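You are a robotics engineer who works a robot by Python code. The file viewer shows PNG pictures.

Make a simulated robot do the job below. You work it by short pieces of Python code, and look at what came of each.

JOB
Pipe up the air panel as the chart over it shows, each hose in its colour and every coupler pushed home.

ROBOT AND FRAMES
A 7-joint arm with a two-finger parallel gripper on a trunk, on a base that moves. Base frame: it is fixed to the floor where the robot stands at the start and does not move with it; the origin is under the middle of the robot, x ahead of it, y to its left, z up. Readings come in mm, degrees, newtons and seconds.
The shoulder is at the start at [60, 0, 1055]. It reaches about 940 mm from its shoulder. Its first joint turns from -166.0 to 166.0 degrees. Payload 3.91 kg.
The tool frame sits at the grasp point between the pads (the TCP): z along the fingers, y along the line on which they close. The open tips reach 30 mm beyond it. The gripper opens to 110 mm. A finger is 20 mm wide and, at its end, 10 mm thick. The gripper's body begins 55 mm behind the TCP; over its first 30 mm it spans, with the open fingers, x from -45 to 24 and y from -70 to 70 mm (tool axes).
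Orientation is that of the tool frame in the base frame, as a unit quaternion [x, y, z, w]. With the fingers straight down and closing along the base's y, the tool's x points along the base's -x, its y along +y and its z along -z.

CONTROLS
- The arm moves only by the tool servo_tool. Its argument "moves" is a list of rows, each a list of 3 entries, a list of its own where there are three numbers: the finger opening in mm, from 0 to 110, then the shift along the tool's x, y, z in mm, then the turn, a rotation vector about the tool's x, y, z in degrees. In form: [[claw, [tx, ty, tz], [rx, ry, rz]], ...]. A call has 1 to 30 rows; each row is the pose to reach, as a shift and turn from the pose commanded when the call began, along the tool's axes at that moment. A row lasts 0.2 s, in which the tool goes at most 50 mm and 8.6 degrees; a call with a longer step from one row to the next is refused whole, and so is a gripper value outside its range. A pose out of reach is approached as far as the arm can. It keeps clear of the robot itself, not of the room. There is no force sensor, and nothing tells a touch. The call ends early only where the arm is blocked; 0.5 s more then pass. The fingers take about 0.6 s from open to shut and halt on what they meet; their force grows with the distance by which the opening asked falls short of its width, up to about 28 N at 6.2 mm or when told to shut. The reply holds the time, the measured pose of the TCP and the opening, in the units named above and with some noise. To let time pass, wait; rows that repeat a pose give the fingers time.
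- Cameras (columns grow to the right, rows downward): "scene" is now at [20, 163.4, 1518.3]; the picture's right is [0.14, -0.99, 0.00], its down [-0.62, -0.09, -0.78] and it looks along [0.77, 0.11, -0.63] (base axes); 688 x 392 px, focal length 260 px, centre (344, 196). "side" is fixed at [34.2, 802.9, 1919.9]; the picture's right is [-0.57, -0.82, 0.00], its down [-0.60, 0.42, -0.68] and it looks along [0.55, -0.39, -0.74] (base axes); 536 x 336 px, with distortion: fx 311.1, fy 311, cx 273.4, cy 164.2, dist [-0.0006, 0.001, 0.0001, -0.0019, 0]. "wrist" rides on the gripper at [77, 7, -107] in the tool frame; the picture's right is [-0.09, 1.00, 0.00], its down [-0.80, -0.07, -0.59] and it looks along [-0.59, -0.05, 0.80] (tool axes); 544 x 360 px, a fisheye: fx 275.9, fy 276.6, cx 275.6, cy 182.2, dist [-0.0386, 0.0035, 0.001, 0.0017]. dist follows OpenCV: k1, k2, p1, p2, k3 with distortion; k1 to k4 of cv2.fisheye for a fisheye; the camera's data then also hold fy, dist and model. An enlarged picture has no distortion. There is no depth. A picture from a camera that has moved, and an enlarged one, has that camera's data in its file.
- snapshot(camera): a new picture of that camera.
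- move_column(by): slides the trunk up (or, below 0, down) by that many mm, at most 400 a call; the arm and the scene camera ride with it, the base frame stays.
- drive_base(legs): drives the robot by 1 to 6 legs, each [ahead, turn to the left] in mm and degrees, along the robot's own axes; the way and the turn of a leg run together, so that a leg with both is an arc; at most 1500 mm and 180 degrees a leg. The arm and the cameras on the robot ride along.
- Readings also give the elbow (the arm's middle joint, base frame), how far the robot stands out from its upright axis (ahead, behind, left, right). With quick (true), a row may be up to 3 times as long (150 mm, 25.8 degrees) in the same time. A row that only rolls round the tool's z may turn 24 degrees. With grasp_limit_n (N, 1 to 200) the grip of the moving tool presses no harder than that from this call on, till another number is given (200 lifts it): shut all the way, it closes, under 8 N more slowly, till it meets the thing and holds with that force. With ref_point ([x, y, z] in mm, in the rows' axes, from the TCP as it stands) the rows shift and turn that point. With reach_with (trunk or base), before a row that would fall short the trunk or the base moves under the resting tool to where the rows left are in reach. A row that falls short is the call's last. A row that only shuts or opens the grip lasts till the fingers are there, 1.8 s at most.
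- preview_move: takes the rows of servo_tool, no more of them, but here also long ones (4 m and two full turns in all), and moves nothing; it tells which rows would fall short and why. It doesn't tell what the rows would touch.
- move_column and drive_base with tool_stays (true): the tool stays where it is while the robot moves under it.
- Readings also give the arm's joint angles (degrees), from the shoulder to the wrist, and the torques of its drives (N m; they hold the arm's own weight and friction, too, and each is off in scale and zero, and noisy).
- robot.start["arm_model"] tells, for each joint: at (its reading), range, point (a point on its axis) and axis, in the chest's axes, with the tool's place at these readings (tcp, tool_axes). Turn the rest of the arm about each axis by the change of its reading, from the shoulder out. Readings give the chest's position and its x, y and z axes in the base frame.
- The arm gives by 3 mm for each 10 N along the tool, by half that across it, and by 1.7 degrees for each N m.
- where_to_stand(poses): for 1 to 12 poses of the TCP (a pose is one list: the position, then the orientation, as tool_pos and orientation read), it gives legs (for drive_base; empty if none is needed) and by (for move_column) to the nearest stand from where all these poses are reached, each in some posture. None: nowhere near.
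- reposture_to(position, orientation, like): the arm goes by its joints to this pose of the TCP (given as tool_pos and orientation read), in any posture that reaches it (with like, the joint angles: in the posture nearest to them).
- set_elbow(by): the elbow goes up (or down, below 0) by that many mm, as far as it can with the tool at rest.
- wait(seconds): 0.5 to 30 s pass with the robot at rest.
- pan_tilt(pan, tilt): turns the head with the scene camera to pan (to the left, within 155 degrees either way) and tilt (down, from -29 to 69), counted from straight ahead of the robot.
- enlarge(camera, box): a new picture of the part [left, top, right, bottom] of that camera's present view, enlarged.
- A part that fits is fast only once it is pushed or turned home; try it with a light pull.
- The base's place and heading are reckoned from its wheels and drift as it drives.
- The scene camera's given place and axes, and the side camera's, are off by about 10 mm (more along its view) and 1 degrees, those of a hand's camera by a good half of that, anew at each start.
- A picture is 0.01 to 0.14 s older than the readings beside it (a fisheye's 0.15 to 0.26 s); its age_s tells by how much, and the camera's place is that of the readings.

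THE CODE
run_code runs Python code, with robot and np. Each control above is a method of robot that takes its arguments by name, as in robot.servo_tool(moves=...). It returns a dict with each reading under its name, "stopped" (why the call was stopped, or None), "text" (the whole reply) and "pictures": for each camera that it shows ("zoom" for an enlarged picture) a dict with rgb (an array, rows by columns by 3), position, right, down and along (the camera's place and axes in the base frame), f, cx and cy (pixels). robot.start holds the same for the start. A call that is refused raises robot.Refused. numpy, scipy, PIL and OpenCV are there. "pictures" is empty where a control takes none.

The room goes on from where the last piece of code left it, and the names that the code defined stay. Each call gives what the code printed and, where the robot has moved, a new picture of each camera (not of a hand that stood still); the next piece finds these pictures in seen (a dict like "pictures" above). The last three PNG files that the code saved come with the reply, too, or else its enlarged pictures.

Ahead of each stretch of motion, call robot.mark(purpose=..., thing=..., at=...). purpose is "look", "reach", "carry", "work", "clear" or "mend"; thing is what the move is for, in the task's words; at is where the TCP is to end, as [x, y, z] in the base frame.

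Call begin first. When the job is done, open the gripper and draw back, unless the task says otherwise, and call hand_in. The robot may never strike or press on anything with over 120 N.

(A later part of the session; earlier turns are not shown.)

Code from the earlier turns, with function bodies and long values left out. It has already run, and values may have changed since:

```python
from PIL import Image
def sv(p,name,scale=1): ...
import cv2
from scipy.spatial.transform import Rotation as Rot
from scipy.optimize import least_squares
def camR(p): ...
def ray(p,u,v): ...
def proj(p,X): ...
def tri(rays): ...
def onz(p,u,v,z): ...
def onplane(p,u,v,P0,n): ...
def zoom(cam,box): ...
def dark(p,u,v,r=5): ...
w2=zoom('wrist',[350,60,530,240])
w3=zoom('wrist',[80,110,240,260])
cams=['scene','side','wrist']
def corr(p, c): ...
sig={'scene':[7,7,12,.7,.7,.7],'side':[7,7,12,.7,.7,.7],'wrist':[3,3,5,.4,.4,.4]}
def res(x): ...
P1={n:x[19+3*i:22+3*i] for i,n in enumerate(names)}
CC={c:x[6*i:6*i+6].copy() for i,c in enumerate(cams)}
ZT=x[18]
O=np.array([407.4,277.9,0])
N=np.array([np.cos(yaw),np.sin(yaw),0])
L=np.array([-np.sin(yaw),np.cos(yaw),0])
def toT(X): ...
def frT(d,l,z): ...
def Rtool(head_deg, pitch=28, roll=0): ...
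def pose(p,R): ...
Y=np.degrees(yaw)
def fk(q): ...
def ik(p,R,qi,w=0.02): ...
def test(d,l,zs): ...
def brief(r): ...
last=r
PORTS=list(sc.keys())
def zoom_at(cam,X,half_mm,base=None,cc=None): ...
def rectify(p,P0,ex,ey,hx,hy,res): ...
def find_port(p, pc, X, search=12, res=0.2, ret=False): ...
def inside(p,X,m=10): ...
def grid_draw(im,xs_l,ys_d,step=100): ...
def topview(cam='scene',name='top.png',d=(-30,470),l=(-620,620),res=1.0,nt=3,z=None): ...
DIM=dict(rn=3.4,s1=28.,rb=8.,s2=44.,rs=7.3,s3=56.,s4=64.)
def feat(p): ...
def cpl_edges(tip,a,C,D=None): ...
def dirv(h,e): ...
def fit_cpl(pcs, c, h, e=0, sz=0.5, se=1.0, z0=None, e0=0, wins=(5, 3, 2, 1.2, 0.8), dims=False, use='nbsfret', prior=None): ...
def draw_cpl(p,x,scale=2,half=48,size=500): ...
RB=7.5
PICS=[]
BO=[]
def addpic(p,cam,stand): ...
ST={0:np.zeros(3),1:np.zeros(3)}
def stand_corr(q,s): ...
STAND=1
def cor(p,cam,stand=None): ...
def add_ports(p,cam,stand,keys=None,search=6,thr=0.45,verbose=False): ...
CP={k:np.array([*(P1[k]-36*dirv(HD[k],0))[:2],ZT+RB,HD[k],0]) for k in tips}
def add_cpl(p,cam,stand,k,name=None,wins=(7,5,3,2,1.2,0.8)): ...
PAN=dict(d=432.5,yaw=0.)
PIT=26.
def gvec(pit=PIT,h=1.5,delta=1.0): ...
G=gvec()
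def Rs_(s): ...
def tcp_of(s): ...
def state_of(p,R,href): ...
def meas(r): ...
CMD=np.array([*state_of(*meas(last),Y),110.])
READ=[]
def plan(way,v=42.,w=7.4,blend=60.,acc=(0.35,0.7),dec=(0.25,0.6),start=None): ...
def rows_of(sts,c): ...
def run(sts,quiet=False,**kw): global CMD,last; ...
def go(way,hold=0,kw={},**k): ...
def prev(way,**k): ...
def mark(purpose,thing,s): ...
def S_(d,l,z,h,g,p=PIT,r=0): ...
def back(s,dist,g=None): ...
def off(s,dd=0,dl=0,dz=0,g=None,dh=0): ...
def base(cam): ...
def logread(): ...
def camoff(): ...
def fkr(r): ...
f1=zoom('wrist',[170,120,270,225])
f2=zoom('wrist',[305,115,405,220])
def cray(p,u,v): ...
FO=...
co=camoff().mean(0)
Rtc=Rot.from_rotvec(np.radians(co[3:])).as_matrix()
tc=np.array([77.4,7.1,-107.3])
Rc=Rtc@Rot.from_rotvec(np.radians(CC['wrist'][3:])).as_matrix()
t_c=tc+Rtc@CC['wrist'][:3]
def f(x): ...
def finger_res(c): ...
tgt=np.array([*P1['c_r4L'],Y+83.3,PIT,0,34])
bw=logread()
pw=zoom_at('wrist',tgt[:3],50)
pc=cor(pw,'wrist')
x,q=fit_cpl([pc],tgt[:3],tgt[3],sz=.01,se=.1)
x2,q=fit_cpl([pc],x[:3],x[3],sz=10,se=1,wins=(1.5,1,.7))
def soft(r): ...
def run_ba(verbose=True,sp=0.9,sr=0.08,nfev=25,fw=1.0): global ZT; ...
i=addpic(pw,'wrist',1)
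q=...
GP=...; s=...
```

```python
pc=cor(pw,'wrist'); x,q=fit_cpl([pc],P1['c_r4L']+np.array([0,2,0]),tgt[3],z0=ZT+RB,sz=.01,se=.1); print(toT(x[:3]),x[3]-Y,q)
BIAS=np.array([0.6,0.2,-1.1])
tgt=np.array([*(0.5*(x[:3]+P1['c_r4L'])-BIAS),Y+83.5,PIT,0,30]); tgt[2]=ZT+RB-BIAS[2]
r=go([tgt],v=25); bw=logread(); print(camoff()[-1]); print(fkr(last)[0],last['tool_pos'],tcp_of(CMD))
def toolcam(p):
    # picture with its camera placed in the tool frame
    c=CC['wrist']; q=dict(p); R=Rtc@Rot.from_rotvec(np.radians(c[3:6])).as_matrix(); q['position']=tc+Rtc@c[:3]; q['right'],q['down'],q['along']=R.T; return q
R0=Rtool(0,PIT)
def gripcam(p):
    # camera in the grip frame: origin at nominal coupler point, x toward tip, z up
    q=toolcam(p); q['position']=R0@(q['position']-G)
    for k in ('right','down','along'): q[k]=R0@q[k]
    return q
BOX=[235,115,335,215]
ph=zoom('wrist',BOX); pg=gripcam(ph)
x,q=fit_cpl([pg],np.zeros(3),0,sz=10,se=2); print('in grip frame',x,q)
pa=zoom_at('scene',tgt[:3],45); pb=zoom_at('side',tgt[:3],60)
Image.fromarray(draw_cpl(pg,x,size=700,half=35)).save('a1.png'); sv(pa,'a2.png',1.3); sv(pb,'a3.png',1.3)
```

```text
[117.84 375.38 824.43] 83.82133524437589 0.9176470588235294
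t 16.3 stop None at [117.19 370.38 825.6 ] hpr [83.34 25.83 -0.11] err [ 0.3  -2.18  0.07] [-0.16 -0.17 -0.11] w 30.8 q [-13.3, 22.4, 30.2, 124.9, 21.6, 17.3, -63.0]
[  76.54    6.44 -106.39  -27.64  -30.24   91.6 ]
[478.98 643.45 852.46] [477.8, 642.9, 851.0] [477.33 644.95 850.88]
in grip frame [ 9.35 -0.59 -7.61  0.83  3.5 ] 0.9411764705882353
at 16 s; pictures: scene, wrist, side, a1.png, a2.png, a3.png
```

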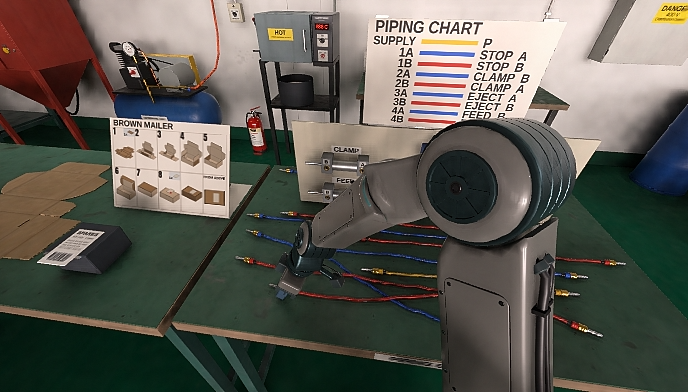

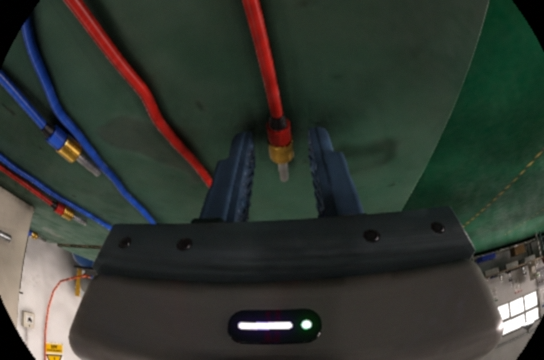

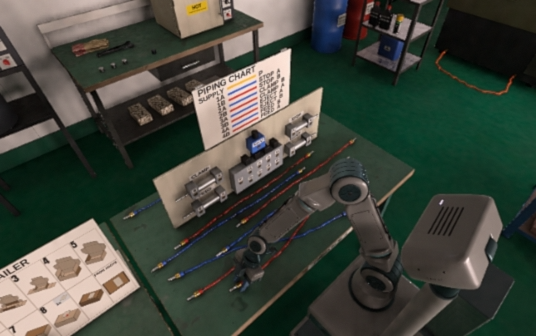

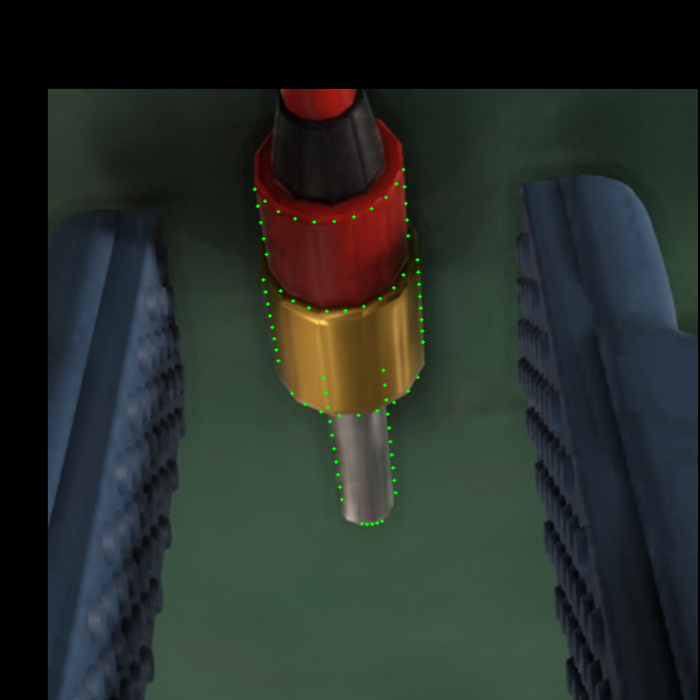

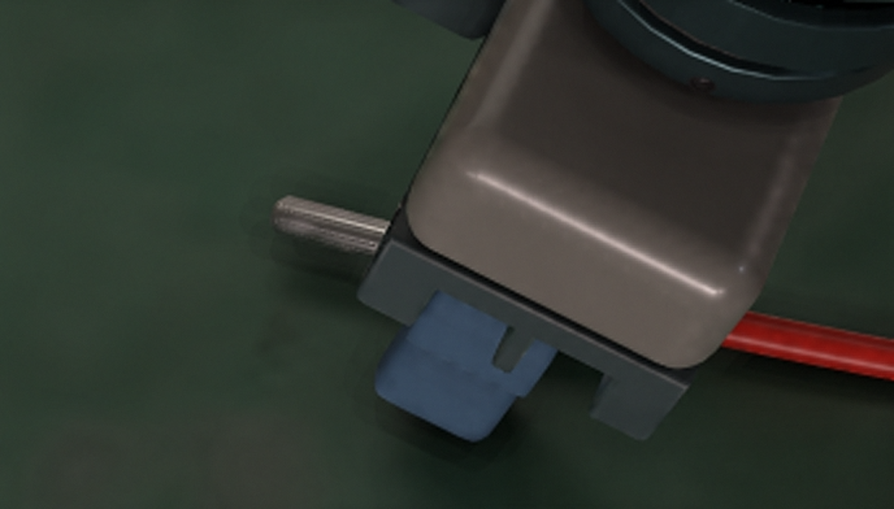

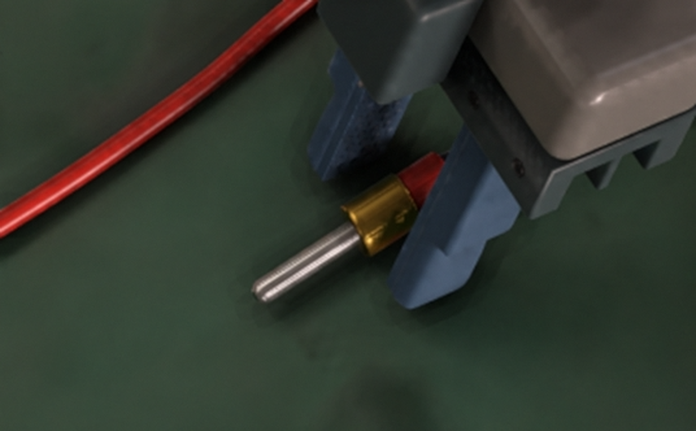

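```python
def fused():
    p,R=meas(last); pf,Rf=fkr(last); w=READ[-1][2]; Rw=camR(w).T@Rtc.T; pw_=w['position']-Rw@tc
    Rm=Rot.from_matrix([R,Rf,Rw]).mean().as_matrix(); return (p+pf+pw_)/3,Rm
def overlay(p,segs,scale=2,col=(0,255,0),gam=0.6):
    im=cv2.resize((255*(p['rgb']/255.)**gam).astype(np.uint8),None,fx=scale,fy=scale,interpolation=cv2.INTER_CUBIC)
    for s in segs:
        uv=((proj(p,s)+.5)*scale-.5)*16; cv2.polylines(im,[uv.astype(np.int32)],False,col,1,cv2.LINE_AA,4)
    return im
def finger_segs(p,R,w):
    out=[]
    for sg in (-1,1):
        for yy in (w/2+.65,w/2+10): out.append(p+np.array([[9.7,sg*yy,5],[9.7,sg*yy,30],[-9.7,sg*yy,30],[-9.7,sg*yy,5]])@R.T)
    return out
p,R=fused(); print(p,toT(p+R@G))
pb=zoom_at('side',tgt[:3],40)
xs_,q=fit_cpl([cor(pb,'side')],P1['c_r4L'],Y+83.3,z0=ZT+RB,sz=.01,se=.1,use='nbft'); print('side',toT(xs_[:3]),q)
x,q=fit_cpl([pg],np.zeros(3),0,z0=-1,sz=.01,se=.1); print('grip',x,q)
Image.fromarray(overlay(cor(pb,'side'),finger_segs(p,R,30.5))).save('a1.png')
Image.fromarray(overlay(cor(pa,'scene'),finger_segs(p,R,30.5),1.5)).save('a2.png')
Image.fromarray(overlay(toolcam(ph),finger_segs(np.zeros(3),np.eye(3),30.5),1.5)).save('a3.png')
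```

```text
[478.54 643.52 851.45] [118.05 370.94 826.08]
side [116.98 369.81 824.43] 0.8941176470588236
grip [ 9.17 -0.59 -7.5   0.83  3.46] 0.8941176470588236
at 16 s; pictures: a1.png, a2.png, a3.png
```

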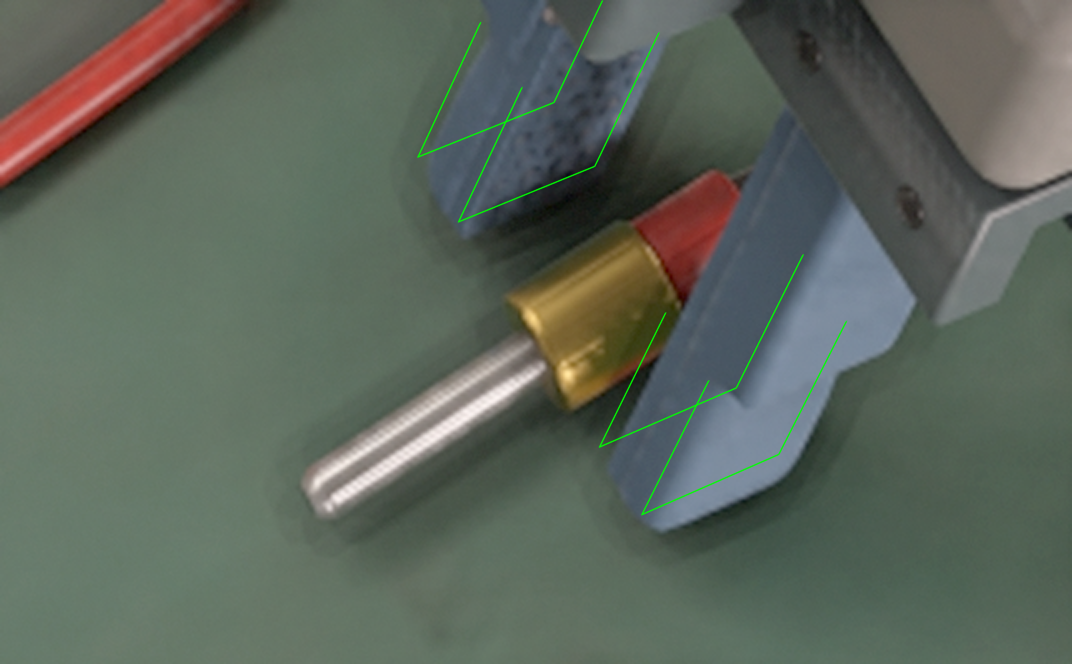

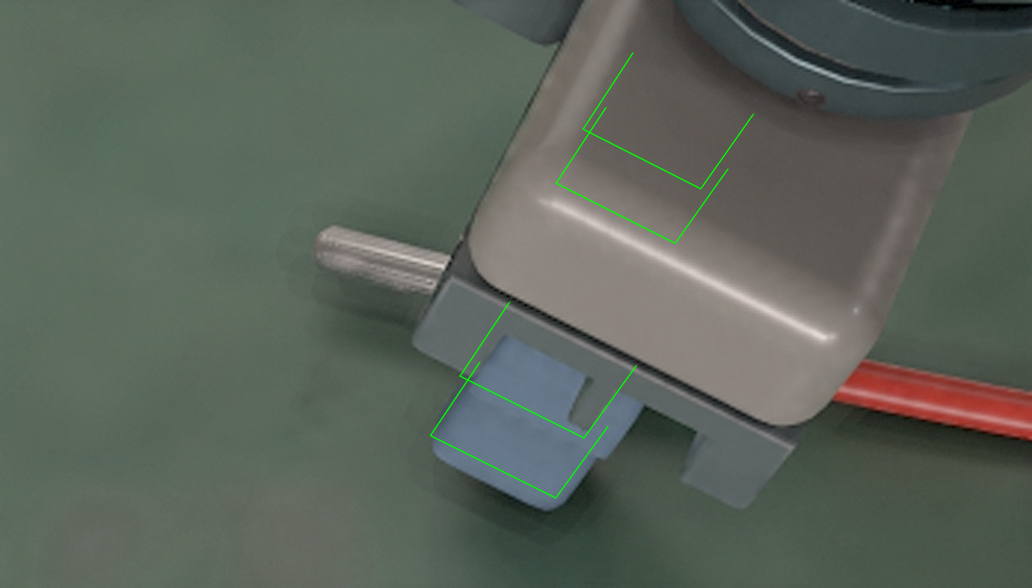

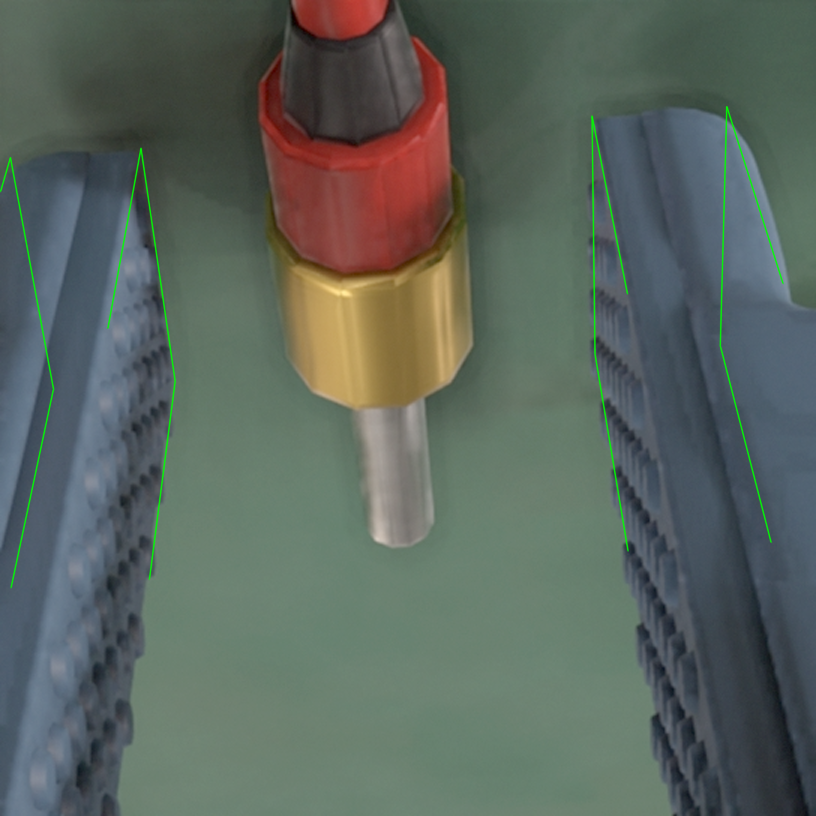

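```python
def cpl_edges(tip,a,C,D=None):
    D=D or DIM; v=C-(tip-35*a); ax=v@a; v=v-a*ax; dist=np.linalg.norm(v); v/=dist; w=np.cross(a,v); pts=[];nrm=[];tag=[]
    hid=max(0,-ax/dist)*np.sqrt(D['rb']**2-D['rn']**2); hid2=max(0,ax/dist)*3.3
    for r,sa,sb,n,tg in ((D['rn'],3,max(4,D['s1']-1.5-hid),10,'n'),(D['rb'],D['s1']+1.5,D['s2']-1.5,8,'b'),(D['rs'],D['s2']+2+hid2,D['s3']-1.5,5,'s')):
        c=min(r/dist,.9)
        for s in np.linspace(sa,sb,n):
            for sg in (1,-1):
                e=sg*np.sqrt(1-c*c)*w+c*v; pts.append(tip-s*a+r*e); nrm.append((a,e)); tag.append(tg)
    behind=ax<0
    for r,s,tg,sg in ((D['rb']-.2,D['s1']+.2,'f',1),(D['rb']-.2 if not behind else D['rs'],D['s2'],'r',-1),(D['rs']-.1,D['s3'],'e',-1)):
        for t in np.radians(np.linspace(-60,60,9)):
            e=np.cos(t)*v+np.sin(t)*w; pts.append(tip-s*a+r*e); nrm.append((np.cross(a,e),sg*a)); tag.append(tg)
    vv=(C-tip)/np.linalg.norm(C-tip); ap=a-vv*(a@vv); ap/=np.linalg.norm(ap)
    for t in np.radians([-20,-10,0,10,20]):
        e=np.cos(t)*ap+np.sin(t)*w; pts.append(tip-D['rn']*a+(D['rn']+0.3)*e); nrm.append((np.cross(vv,e),e)); tag.append('t')
    return np.array(pts),np.array(nrm),np.array(tag)
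def cauchy(r): return np.sign(r)*np.sqrt(np.log1p(r*r))
def fit_cpl(pcs,c,h,e=0,sz=0.5,se=1.0,z0=None,e0=0,wins=(5,3,2,1.2,0.8),dims=False,use='nbsfrt',prior=None):
    Fs=[feat(p) for p in pcs]; keys=list(DIM)[:6]; uses=[use]*len(pcs) if isinstance(use,str) else use
    x=np.array([*c,h,e]+([DIM[k] for k in keys] if dims else []),float); z0=c[2] if z0 is None else z0; xi=x.copy()
    def model(x,p):
        D=dict(DIM)
        if dims: D.update(zip(keys,x[5:]))
        a=dirv(x[3],x[4]); return cpl_edges(x[:3]+36*a,a,p['position'],D)
    for w in wins:
        M=[]
        for p,F,us in zip(pcs,Fs,uses):
            pts,nr,tag=model(x,p); uv=proj(p,pts); t=proj(p,pts+nr[:,0])-uv; n=np.stack([-t[:,1],t[:,0]],1); n/=np.linalg.norm(n,axis=1)[:,None]
            ppm=np.linalg.norm(proj(p,x[:3]+p['right'])-proj(p,x[:3])); k=np.linspace(-1,1,41)*max(w*ppm,1.5); dl=max(0.9,0.3*ppm)
            def samp(o):
                q=(uv[:,None,:]+n[:,None,:]*(k+o)[None,:,None]).astype(np.float32); return cv2.remap(F,q[...,0],q[...,1],cv2.INTER_LINEAR,borderMode=cv2.BORDER_REPLICATE)
            g=np.linalg.norm(samp(dl)-samp(-dl),axis=2); gw=g*np.exp(-.5*(k/k[-1])**2); j=gw.argmax(1); st=g[np.arange(len(j)),j]
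            wt=np.clip(st/0.4,0,1)*np.isin(tag,list(us))*(j>0)*(j<40)
            M.append((uv+n*k[j][:,None],n,wt,max(0.7,0.25*ppm)))
        def f(x):
            r=[]
            for p,(tg,n,wt,s) in zip(pcs,M): r.append(cauchy(wt*((proj(p,model(x,p)[0])-tg)*n).sum(1)/s))
            r.append([(x[2]-z0)/sz*2,(x[4]-e0)/se*2]); r.append((x-xi)*0.01)
            if prior: r.append(prior(x))
            return np.concatenate(r)
        s=least_squares(f,x,max_nfev=30); x=s.x
    return x,float(np.mean(np.abs(s.fun)<.83))
def togrip(pc,p,R,du=0,dv=0):
    q=dict(pc); A=R0@R.T; q['position']=A@(pc['position']-p)-R0@G
    for k in ('right','down','along'): q[k]=A@pc[k]
    q['cx']=pc['cx']+du; q['cy']=pc['cy']+dv; return q
sg_=togrip(cor(pb,'side'),p,R,4.5,9); cg_=togrip(cor(pa,'scene'),p,R,1,8)
x,q=fit_cpl([pg,sg_],np.zeros(3),0,sz=20,se=1,use=['nbsfrt','nbfrt']); print(x,q)
x,q=fit_cpl([pg,sg_,cg_],x[:3],0,sz=20,se=1,use=['nbsfrt','nbfrt','t'],wins=(3,2,1)); print(x,q)
x,q=fit_cpl([pg,sg_],x[:3],0,sz=20,se=.1,use=['nbsfrt','nbfrt'],dims=True,wins=(1.5,1)); print(x,q)
Image.fromarray(np.hstack([draw_cpl(k,x,half=35) for k in (pg,sg_,cg_)])).save('a1.png')
```

```text
[-1.3  -0.7  -0.6   0.72  1.05] 0.6196319018404908
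[-1.29 -0.69 -0.6   0.63  1.1 ] 0.7012448132780082
[ -1.94  -0.33  -0.22  -1.09   0.01   3.54  29.2    7.02  45.58   6.11 -18.67] 0.8047337278106509
at 16 s; pictures: a1.png
```

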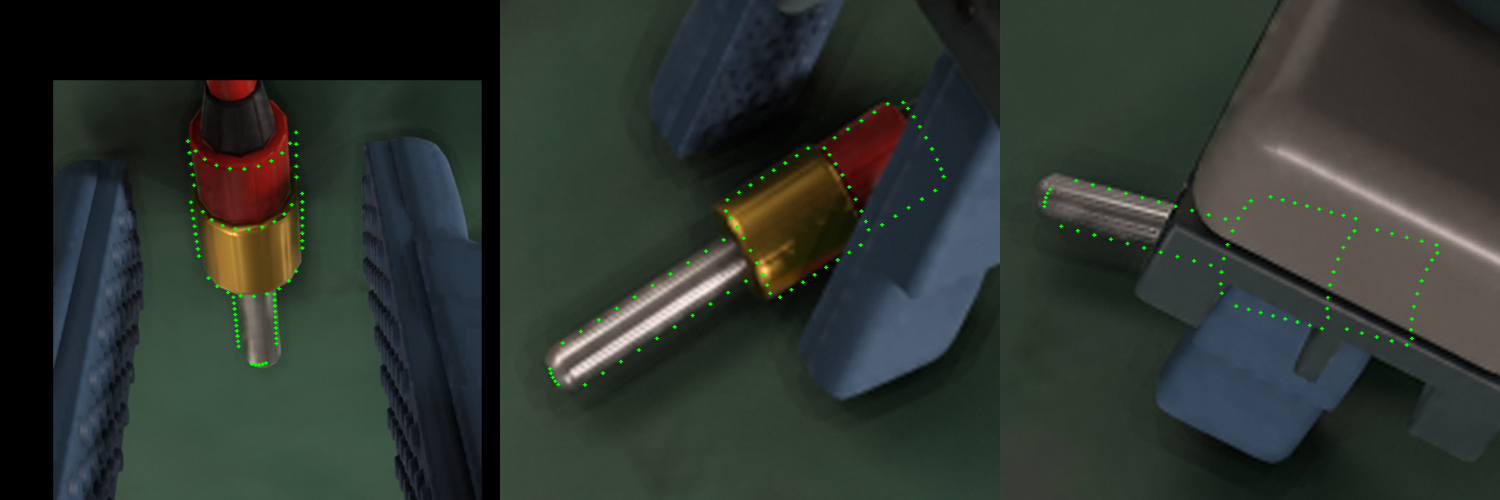

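```python
b=base('wrist'); print(b['position'],READ[-1][2]['position'],ph['position'])
s=CMD.copy(); s[:3]+=-2.5*dirv(s[3],0)+[0,0,-0.3]; s[6]=16
s2=s.copy(); s2[6]=0
r=run([s,s2,s2,s2]); bw=logread(); print(camoff()[-1]); print(fkr(last)[0],last['tool_pos'],tcp_of(CMD))
BOX=[232,105,332,205]
ph=zoom('wrist',BOX); pg=gripcam(ph)
x,q=fit_cpl([pg],np.array([0,0,-.5]),0,sz=.1,se=1,use='nfrt'); print('in grip frame',x,q)
Image.fromarray(draw_cpl(pg,x,size=700,half=28)).save('a1.png')
pb=zoom_at('side',tgt[:3],40); sv(pb,'a2.png',1.3)
```

```text
[472.2 527.6 913.4] [472.2 527.6 913.4] [472.2 527.6 913.4]
t 17.4 stop None at [116.98 370.11 825.57] hpr [83.52 26.07 -0.07] err [0.37 0.03 0.34] [ 0.02  0.07 -0.07] w 13.4 q [-12.4, 22.5, 31.0, 125.0, 21.9, 17.3, -63.8]
[  76.86    6.05 -107.63  -27.72  -30.1    91.37]
[478.58 643.25 852.59] [477.7, 642.5, 850.9] [477.36 642.45 850.58]
in grip frame [ 1.56  0.24 -0.5  -0.86  1.02] 0.8470588235294118
at 17 s; pictures: scene, wrist, side, a1.png, a2.png
```

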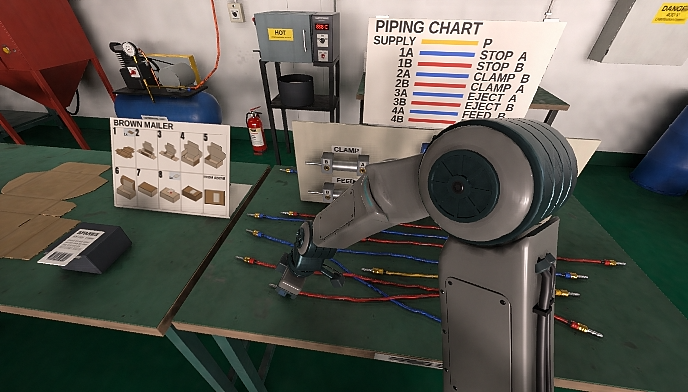

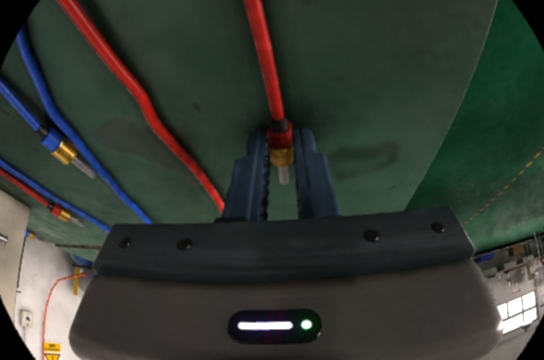

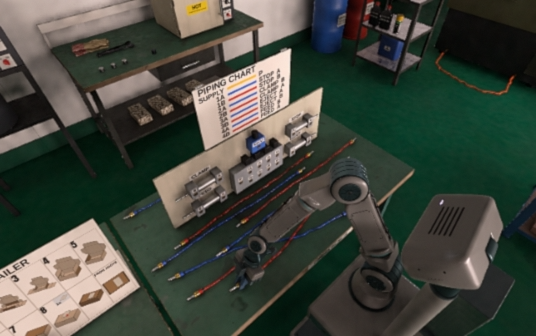

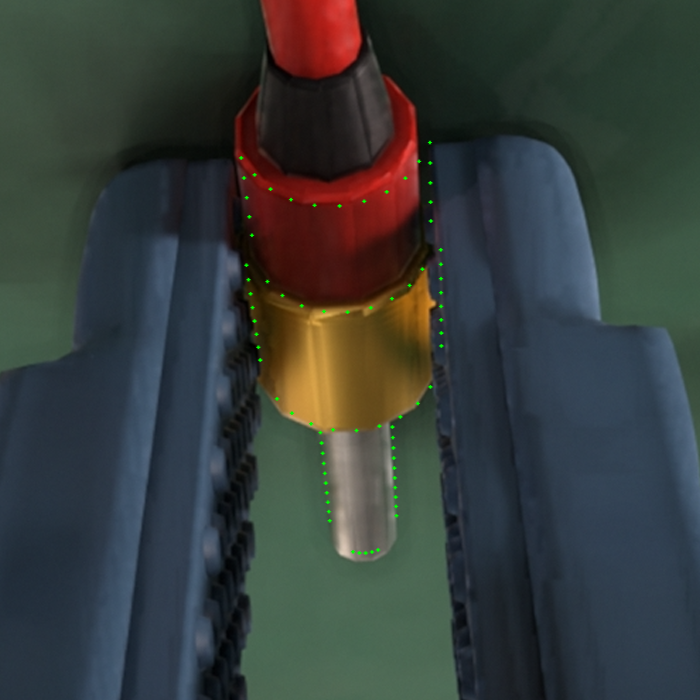

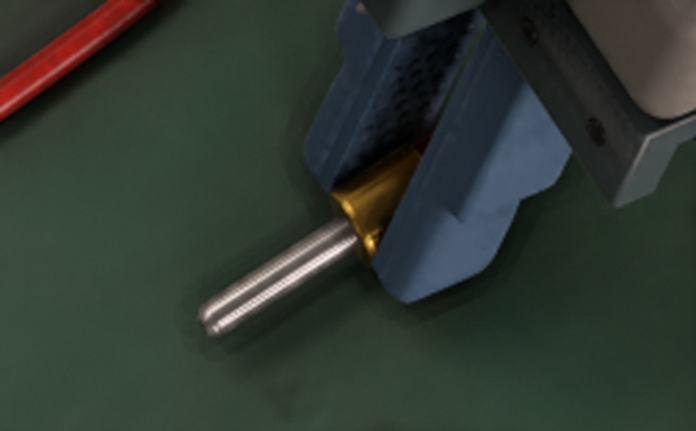

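```python
HP=Y+PAN['yaw']; print(HP-Y)
def port_state(k,gap,held=np.zeros(5),g=0):
    # state with the nipple's tip 'gap' before port k; held: coupler pose in the grip frame
    h=HP-held[3]; s=np.array([0,0,0,h,PIT+0,0,g],float)
    s[4]=PIT-np.clip(held[4],-6,6)*0
    A=Rs_(s)@R0.T; tip=A@(held[:3]+36*dirv(held[3],held[4]))
    s[:3]=P1[k]-gap*dirv(HP,0)-tip; return s
held0=x.copy()
pre=port_state('FEED A',45)
mark('carry','red hose to FEED A',port_state('FEED A',0))
up=off(CMD,dd=15,dl=-15,dz=110,dh=-10); mid=off(pre,dd=-70,dl=10,dz=70,dh=12)
r=go([up,mid,pre],blend=70); bw=logread(); print(camoff()[-1]); print(fkr(last)[0],last['tool_pos'],tcp_of(CMD))
ph=zoom('wrist',BOX); pg=gripcam(ph)
x,q=fit_cpl([pg],held0[:3],0,sz=.1,se=2,use='nfrt'); print('in grip frame',x,q)
Image.fromarray(draw_cpl(pg,x,size=700,half=28)).save('a1.png')
```

```text
-0.3450180852802154
t 20.9 stop None at [352.83 199.46 874.54] hpr [-0.12 26.28 -0.22] err [ 0.78  1.   -2.75] [ 0.23  0.28 -0.22] w 13.4 q [-27.2, 25.0, -5.7, 106.0, -17.8, 25.9, 37.3]
[  78.43    7.1  -109.24  -27.67  -30.14   91.6 ]
[715.05 517.59 900.12] [715.6, 517.6, 899.8] [715.07 516.49 902.64]
in grip frame [ 1.42  0.07 -0.49 -0.49  2.09] 0.9058823529411765
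at 21 s; pictures: scene, wrist, side, a1.png
```

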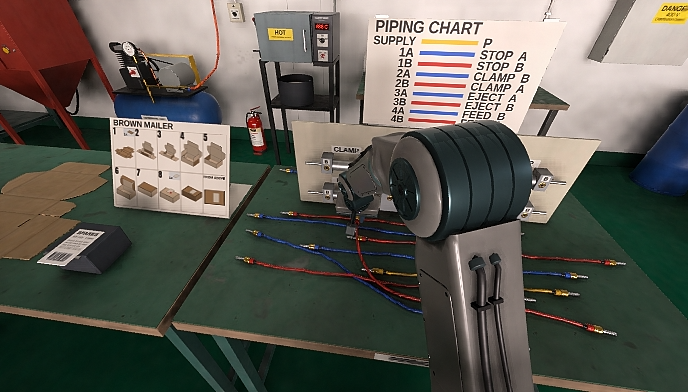

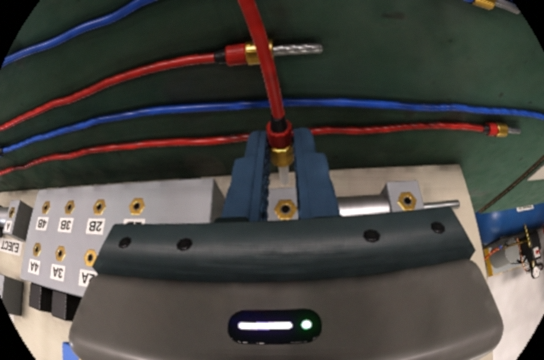

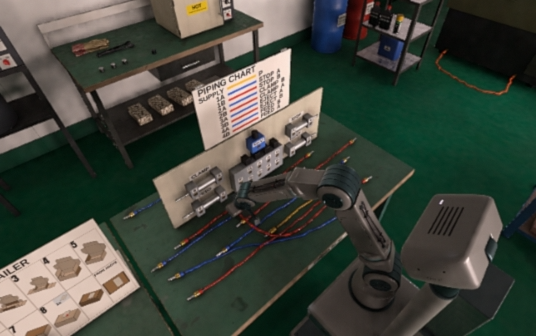

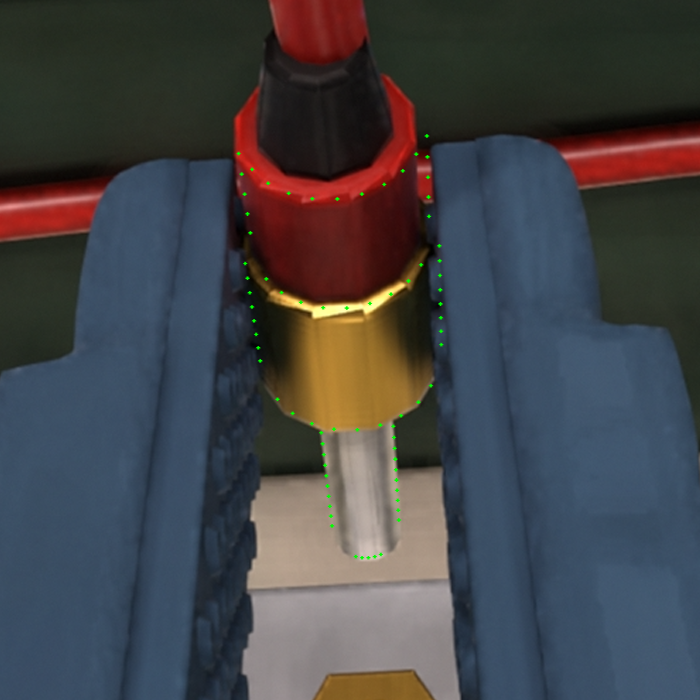

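```python
def wpic(p,pose_=None):
    # raw wrist picture with its pose replaced by the fused one
    t,R=pose_ or fused(); q=dict(p); q['position']=t+R@tc; q['right'],q['down'],q['along']=(R@Rtc).T; return q
print(camoff().mean(0))
for k in ['FEED A','FEED B','P','1B','2B','3B','4B','2A','3A','4A','EJECT A']:
    try:
        p=wpic(zoom_at('wrist',P1[k],25,bw)); o=add_ports(p,'wrist',1,[k],verbose=True,search=7)
    except Exception as e: print(k,e)
s,GP=run_ba()
for g,v in GP.items():
    if g[0]=='wrist': print(v)
print(toT(P1['FEED A']))
p=wpic(zoom_at('wrist',P1['FEED A'],25,bw)); o=find_port(p,cor(p,'wrist'),P1['FEED A'],search=5,res=0.1,ret=True); print(o[:2],toT(o[3])); Image.fromarray(o[2]).resize((520,520)).save('a1.png')
```

```text
[  77.27    7.14 -107.51  -27.67  -30.08   91.51]
{'FEED A': (0.75, array([-0.48,  2.32]))}
{'FEED B': (0.74, array([-1.03,  2.38]))}
{}
{'1B': (0.75, array([0.35, 2.16]))}
{'2B': (0.77, array([0.62, 2.11]))}
{'3B': (0.77, array([0.92, 2.06]))}
{'4B': (0.79, array([1.23, 2.06]))}
{'2A': (0.71, array([0.38, 1.78]))}
{'3A': (0.77, array([0.65, 1.72]))}
{'4A': (0.79, array([0.97, 1.71]))}
{'EJECT A': (0.77, array([1.71, 1.94]))}
cost 55.7 n 462 23
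scene [ 2.79 -2.26  4.33  1.02  1.02  0.01] [1.18 1.1  1.19 0.08 0.11 0.09]
side [ 2.83 -2.7   2.78  0.73 -0.68 -0.14] [2.19 1.61 2.2  0.08 0.11 0.11]
wrist [-2.32  2.98 -2.09  0.03 -0.46 -0.7 ] [0.31 0.29 0.59 0.06 0.09 0.08]
ST {0: array([-0.37,  3.66, -0.3 ]), 1: array([0., 0., 0.])} ZT,pd,pyaw [817.85 431.73  -0.33] [0.92 0.94 0.12]
pose noise rms [0.26 0.89 0.28 0.06 0.03 0.06]
[ 0.22 -0.12  0.09  0.04 -0.    0.03]
[ 0.25  0.69 -0.68 -0.01 -0.05  0.08]
[-0.45 -1.78 -0.37  0.05 -0.01  0.03]
[-0.13  1.54 -0.04 -0.14  0.07 -0.16]
[ 0.14 -1.03 -0.26  0.08 -0.01 -0.03]
[432.87 197.68 878.29]
(array([271.2 , 288.35]), 0.7608779072761536) [432.87 197.51 879.73]
at 21 s; pictures: a1.png
```

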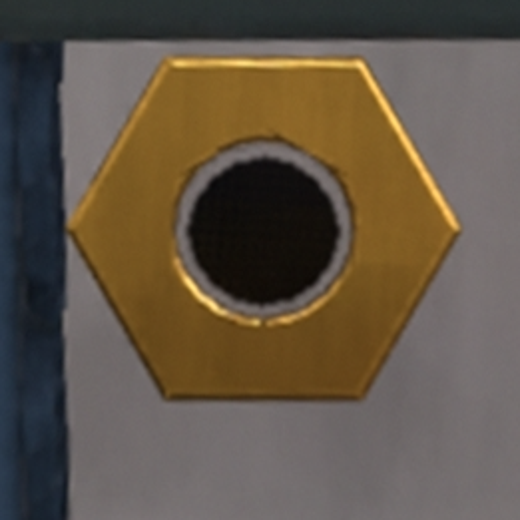

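```python
DONE={}
def locate(k,bw=None,verbose=True,keep=False):
    # camera pose from all free ports in view; returns the camera correction and port k in the grip frame
    bw=bw or base('wrist'); ps=fused(); pb_=cor(wpic(bw,ps),'wrist'); gc=gripcam(bw); obs=[]
    for n in PORTS:
        if n in DONE or not inside(pb_,P1[n],25): continue
        c=camR(pb_)@(P1[n]-pb_['position'])
        if c[2]<40 or c[1]/c[2]>0.135 or np.linalg.norm(c)>520: continue
        p=wpic(zoom_at('wrist',P1[n],20,wpic(bw,ps)),ps); o=find_port(p,cor(p,'wrist'),P1[n],search=4.5,res=0.15)
        if o[0] is not None and o[1]>0.6: obs.append((n,p,o[0],p['f']/np.linalg.norm(c)))
    def f(c):
        return np.concatenate([soft((proj(stand_corr(corr(p,CC['wrist']+c),ST[STAND]),P1[n])[0]-uv)/(ppm*(0.08 if n==k else 0.25))) for n,p,uv,ppm in obs]+[c/[1,1,1,.1,.1,.1]])
    c=least_squares(f,np.zeros(6)).x
    if keep:
        for n,p,uv,ppm in obs: BO.append((n,addpic(p,'wrist',STAND),*uv,max(.3,.12*ppm)))
    pc=stand_corr(corr(wpic(bw,ps),CC['wrist']+c),ST[STAND]); A=camR(gc).T@camR(pc)
    Xg=gc['position']+A@(P1[k]-pc['position']); ng=A@dirv(Y+PAN['yaw'],0)
    if verbose: print('ports',[o[0] for o in obs],'corr',c,'port in grip',Xg,'axis h,e',np.degrees([np.arctan2(ng[1],ng[0]),np.arcsin(ng[2])]))
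    return Xg,ng,k in [o[0] for o in obs]
def tip_of(x): return x[:3]+36*dirv(x[3],x[4])
held=x.copy()
Xg,ng,ok=locate('FEED A',bw); print(tip_of(held))
def gshift(s,d):
    s=np.array(s,float); s[:3]+=Rs_(s)@R0.T@np.array(d,float); return s
s=gshift(CMD,Xg-5*ng-tip_of(held))
r=go([s],v=22); bw=logread()
ph=zoom('wrist',BOX); pg=gripcam(ph)
x,q=fit_cpl([pg],held[:3],0,sz=.1,se=2,use='nfrt',wins=(1.5,1,.6)); print('in grip frame',x,q,tip_of(x))
Xg,ng,ok=locate('FEED A',bw)
Image.fromarray(draw_cpl(pg,x,size=700,half=28)).save('a1.png')
pb=zoom_at('side',P1['FEED A'],50); sv(pb,'a2.png',1.2); pa=zoom_at('scene',P1['FEED A'],70); sv(pa,'a3.png',1)
```

```text
ports ['FEED B', 'FEED A', '1B', '2B', '3B', '4B'] corr [ 0.1  -1.18 -0.26  0.05 -0.   -0.03] port in grip [81.63 -1.72  3.78] axis h,e [-0.19 -0.26]
[37.39 -0.24  0.82]
t 21.9 stop None at [392.86 197.28 879.34] hpr [-0.07 26.29 -0.  ] err [ 1.59  0.53 -0.94] [ 0.28  0.29 -0.  ] w 13.4 q [-23.4, 29.1, -3.6, 98.1, -15.5, 29.2, 32.9]
in grip frame [ 1.28 -0.09 -0.49  0.02  2.9 ] 0.9647058823529412 [37.24 -0.08  1.33]
ports ['FEED B', 'P', '1B', '2B', '3B'] corr [ 0.79 -3.63 -2.93  0.12 -0.03 -0.01] port in grip [45.17 -0.01  1.31] axis h,e [-0.19 -0.14]
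at 22 s; pictures: scene, wrist, side, a1.png, a2.png, a3.png
```

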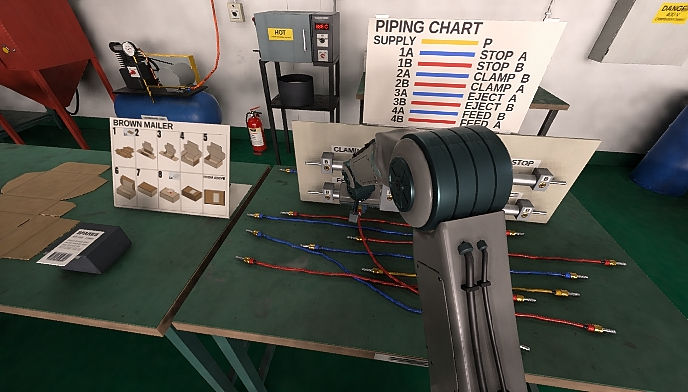

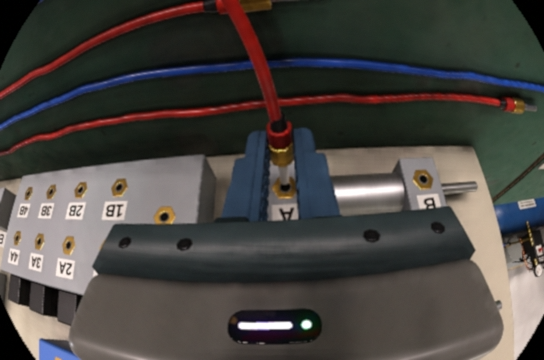

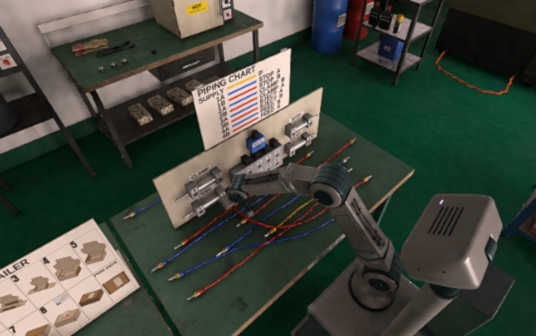

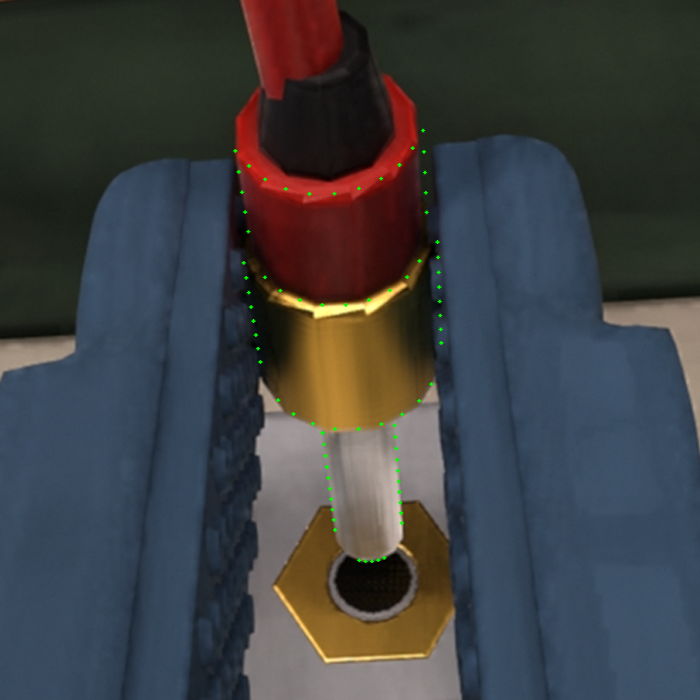

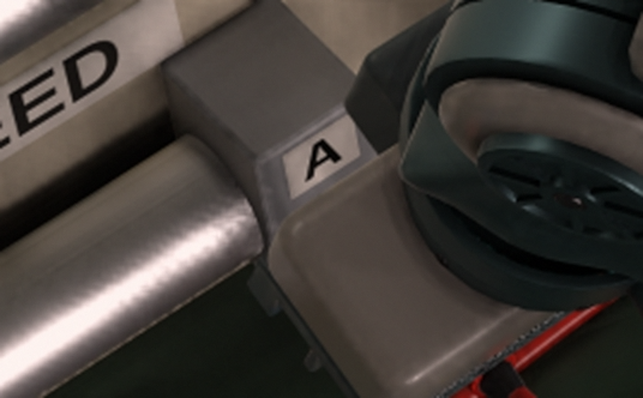

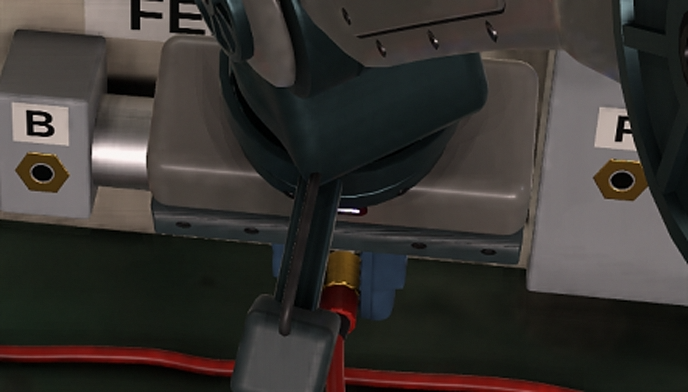

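```python
last=robot.wait(seconds=0.5); bw=logread(); print(fkr(last)[0],last['tool_pos'],tcp_of(CMD),bw['age_s'])
ph=zoom('wrist',BOX); pg=gripcam(ph)
x,q=fit_cpl([pg],held[:3],0,sz=.1,se=2,use='nfrt',wins=(1.5,1,.6)); print('in grip frame',x,q,tip_of(x))
Xg,ng,ok=locate('FEED A',bw)
def circ(c,a,r):
    u=np.cross(a,[0,0,1.]); u/=np.linalg.norm(u); v=np.cross(a,u); t=np.linspace(0,2*np.pi,40)[:,None]; return c+r*(np.cos(t)*u+np.sin(t)*v)
Image.fromarray(overlay(pg,[circ(Xg,ng,3.8),circ(tip_of(x)-1.2*ng,ng,3.2)],1.5,gam=.8)).save('a1.png')
```

```text
[754.85 520.21 905.51] [755.3, 520.5, 904.7] [754.2  519.67 905.63] 0.235
in grip frame [ 1.3  -0.16 -0.49  0.23  2.85] 0.9529411764705882 [37.26 -0.02  1.3 ]
ports ['FEED B', 'P', '1B', '2B', '3B', '4B'] corr [ 0.34 -1.88  0.41  0.06 -0.04  0.02] port in grip [41.42  0.49  0.6 ] axis h,e [-0.18 -0.28]
at 22 s; pictures: scene, wrist, side, a1.png
```

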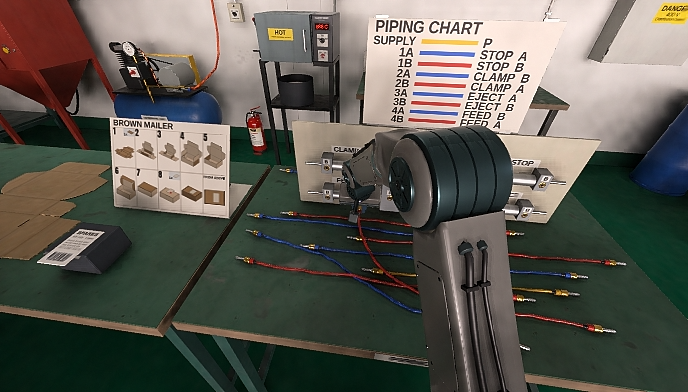

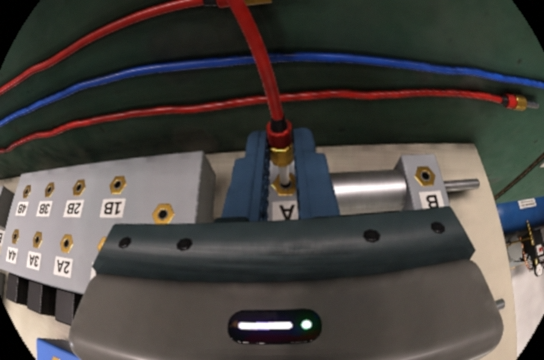

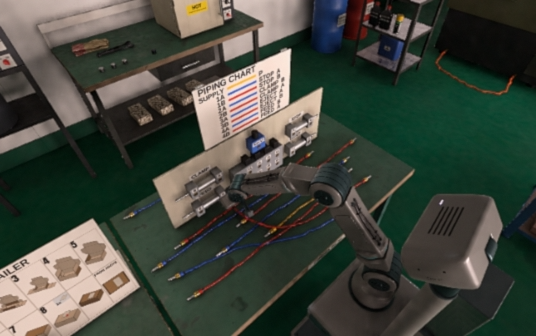

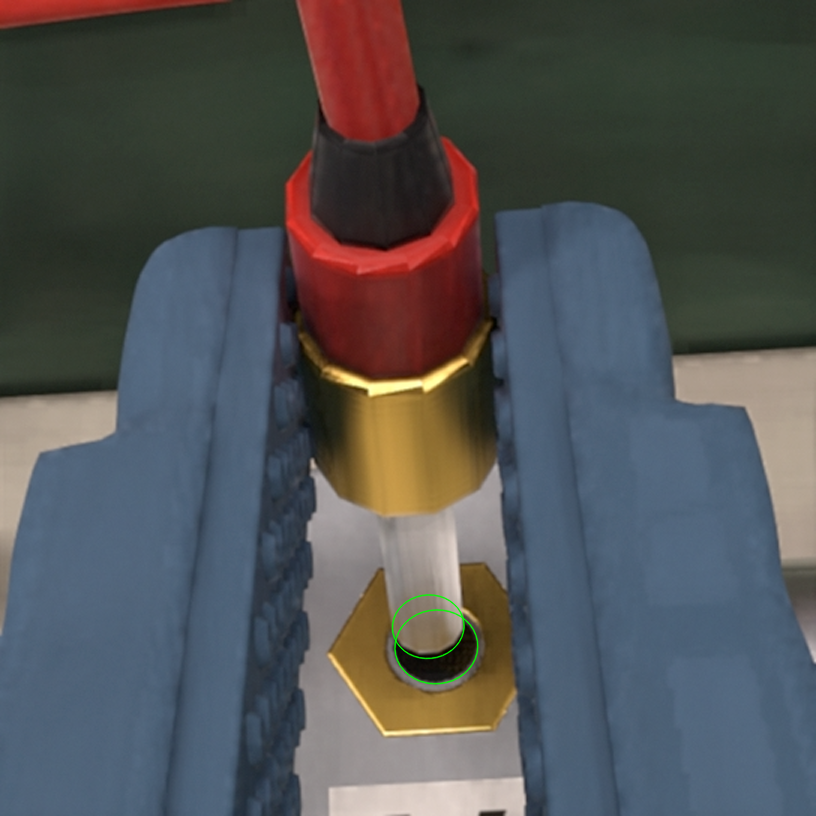

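```python
def look(k,fit=True):
    global bw,ph,pg
    bw=logread(); ph=zoom('wrist',BOX); pg=gripcam(ph)
    x,q=fit_cpl([pg],held[:3],held[3],held[4],e0=held[4],sz=.1,se=2,use='nfr',wins=(2,1,.6)); print('held',x,round(q,2),'torq',last['joint torques'])
    Xg,ng,ok=locate(k,bw); return x,Xg,ng
mark('work','push the red coupler into FEED A',port_state('FEED A',-30,held))
held=x.copy()
s1_=gshift(CMD,[2,0.5,-0.2]); s2_=gshift(CMD,[7,0.5,-0.2]); s3_=gshift(CMD,[11,0.5,-0.2])
r=run([s1_,s2_,s3_,s3_,s3_,s3_])
x,Xg,ng=look('FEED A')
Image.fromarray(overlay(pg,[circ(Xg,ng,3.8)],1.2,gam=.8)).save('a1.png')
```

```text
t 23.7 stop None at [402.47 199.17 877.07] hpr [ 0.02 26.06 -0.12] err [ 0.2   1.98 -3.01] [ 0.37  0.06 -0.12] w 13.4 q [-22.5, 30.4, -3.0, 95.8, -14.9, 30.1, 31.9]
held [ 1.35 -0.14 -0.49  0.18  3.31] 0.99 torq [0.44, -18.42, 0.29, -10.31, -0.33, -0.73, -0.03]
ports ['FEED B', 'P', '1B', '2B', '3B'] corr [-0.41 -1.29  0.08  0.04 -0.07 -0.03] port in grip [31.02  0.14  1.97] axis h,e [-0.25 -0.06]
at 24 s; pictures: scene, wrist, side, a1.png
```

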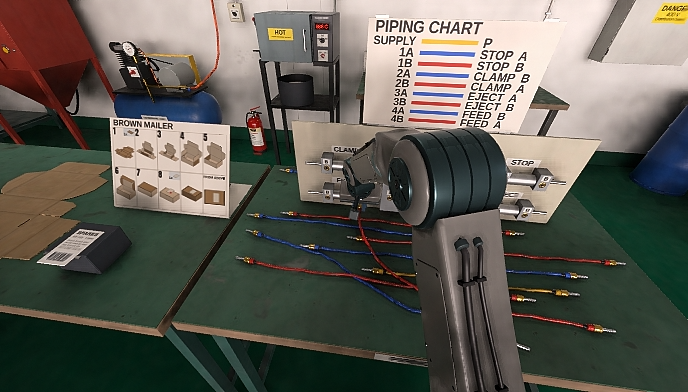

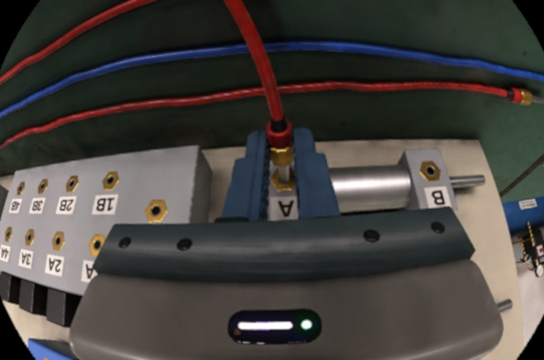

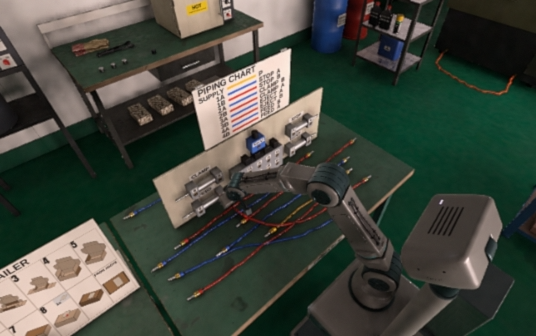

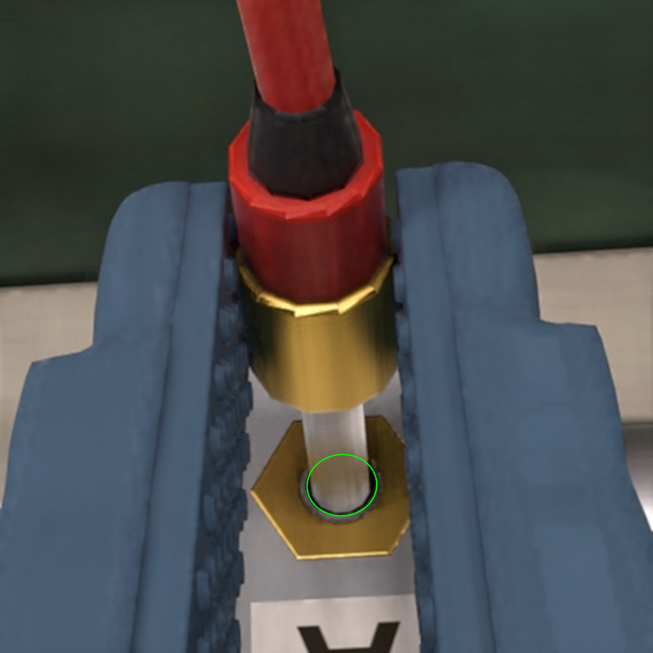

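```python
ss=[gshift(CMD,[d,0,0]) for d in (5,12,18,23,26,26,26,26)]
r=run(ss)
x,Xg,ng=look('FEED A')
Image.fromarray(overlay(pg,[circ(Xg,ng,10)],1.2,gam=.8)).save('a1.png')
pa=zoom_at('scene',P1['FEED A'],60); sv(pa,'a3.png',1)
```

```text
t 25.4 stop None at [424.09 198.82 878.09] hpr [-0.14 25.1  -0.26] err [-4.18  1.79 -1.99] [ 0.21 -0.9  -0.26] w 13.4 q [-20.5, 33.6, -1.6, 89.9, -13.5, 33.6, 29.5]
held [ 2.    0.01 -0.49 -2.95  3.19] 0.95 torq [1.74, -19.25, -0.98, -14.74, -1.02, -3.08, -0.08]
ports ['FEED B', 'P', '1B', '2B', '3B'] corr [-0.21 -1.2   0.8   0.03 -0.03  0.04] port in grip [9.18 0.1  1.66] axis h,e [-0.12  0.96]
at 25 s; pictures: scene, wrist, side, a1.png, a3.png
```

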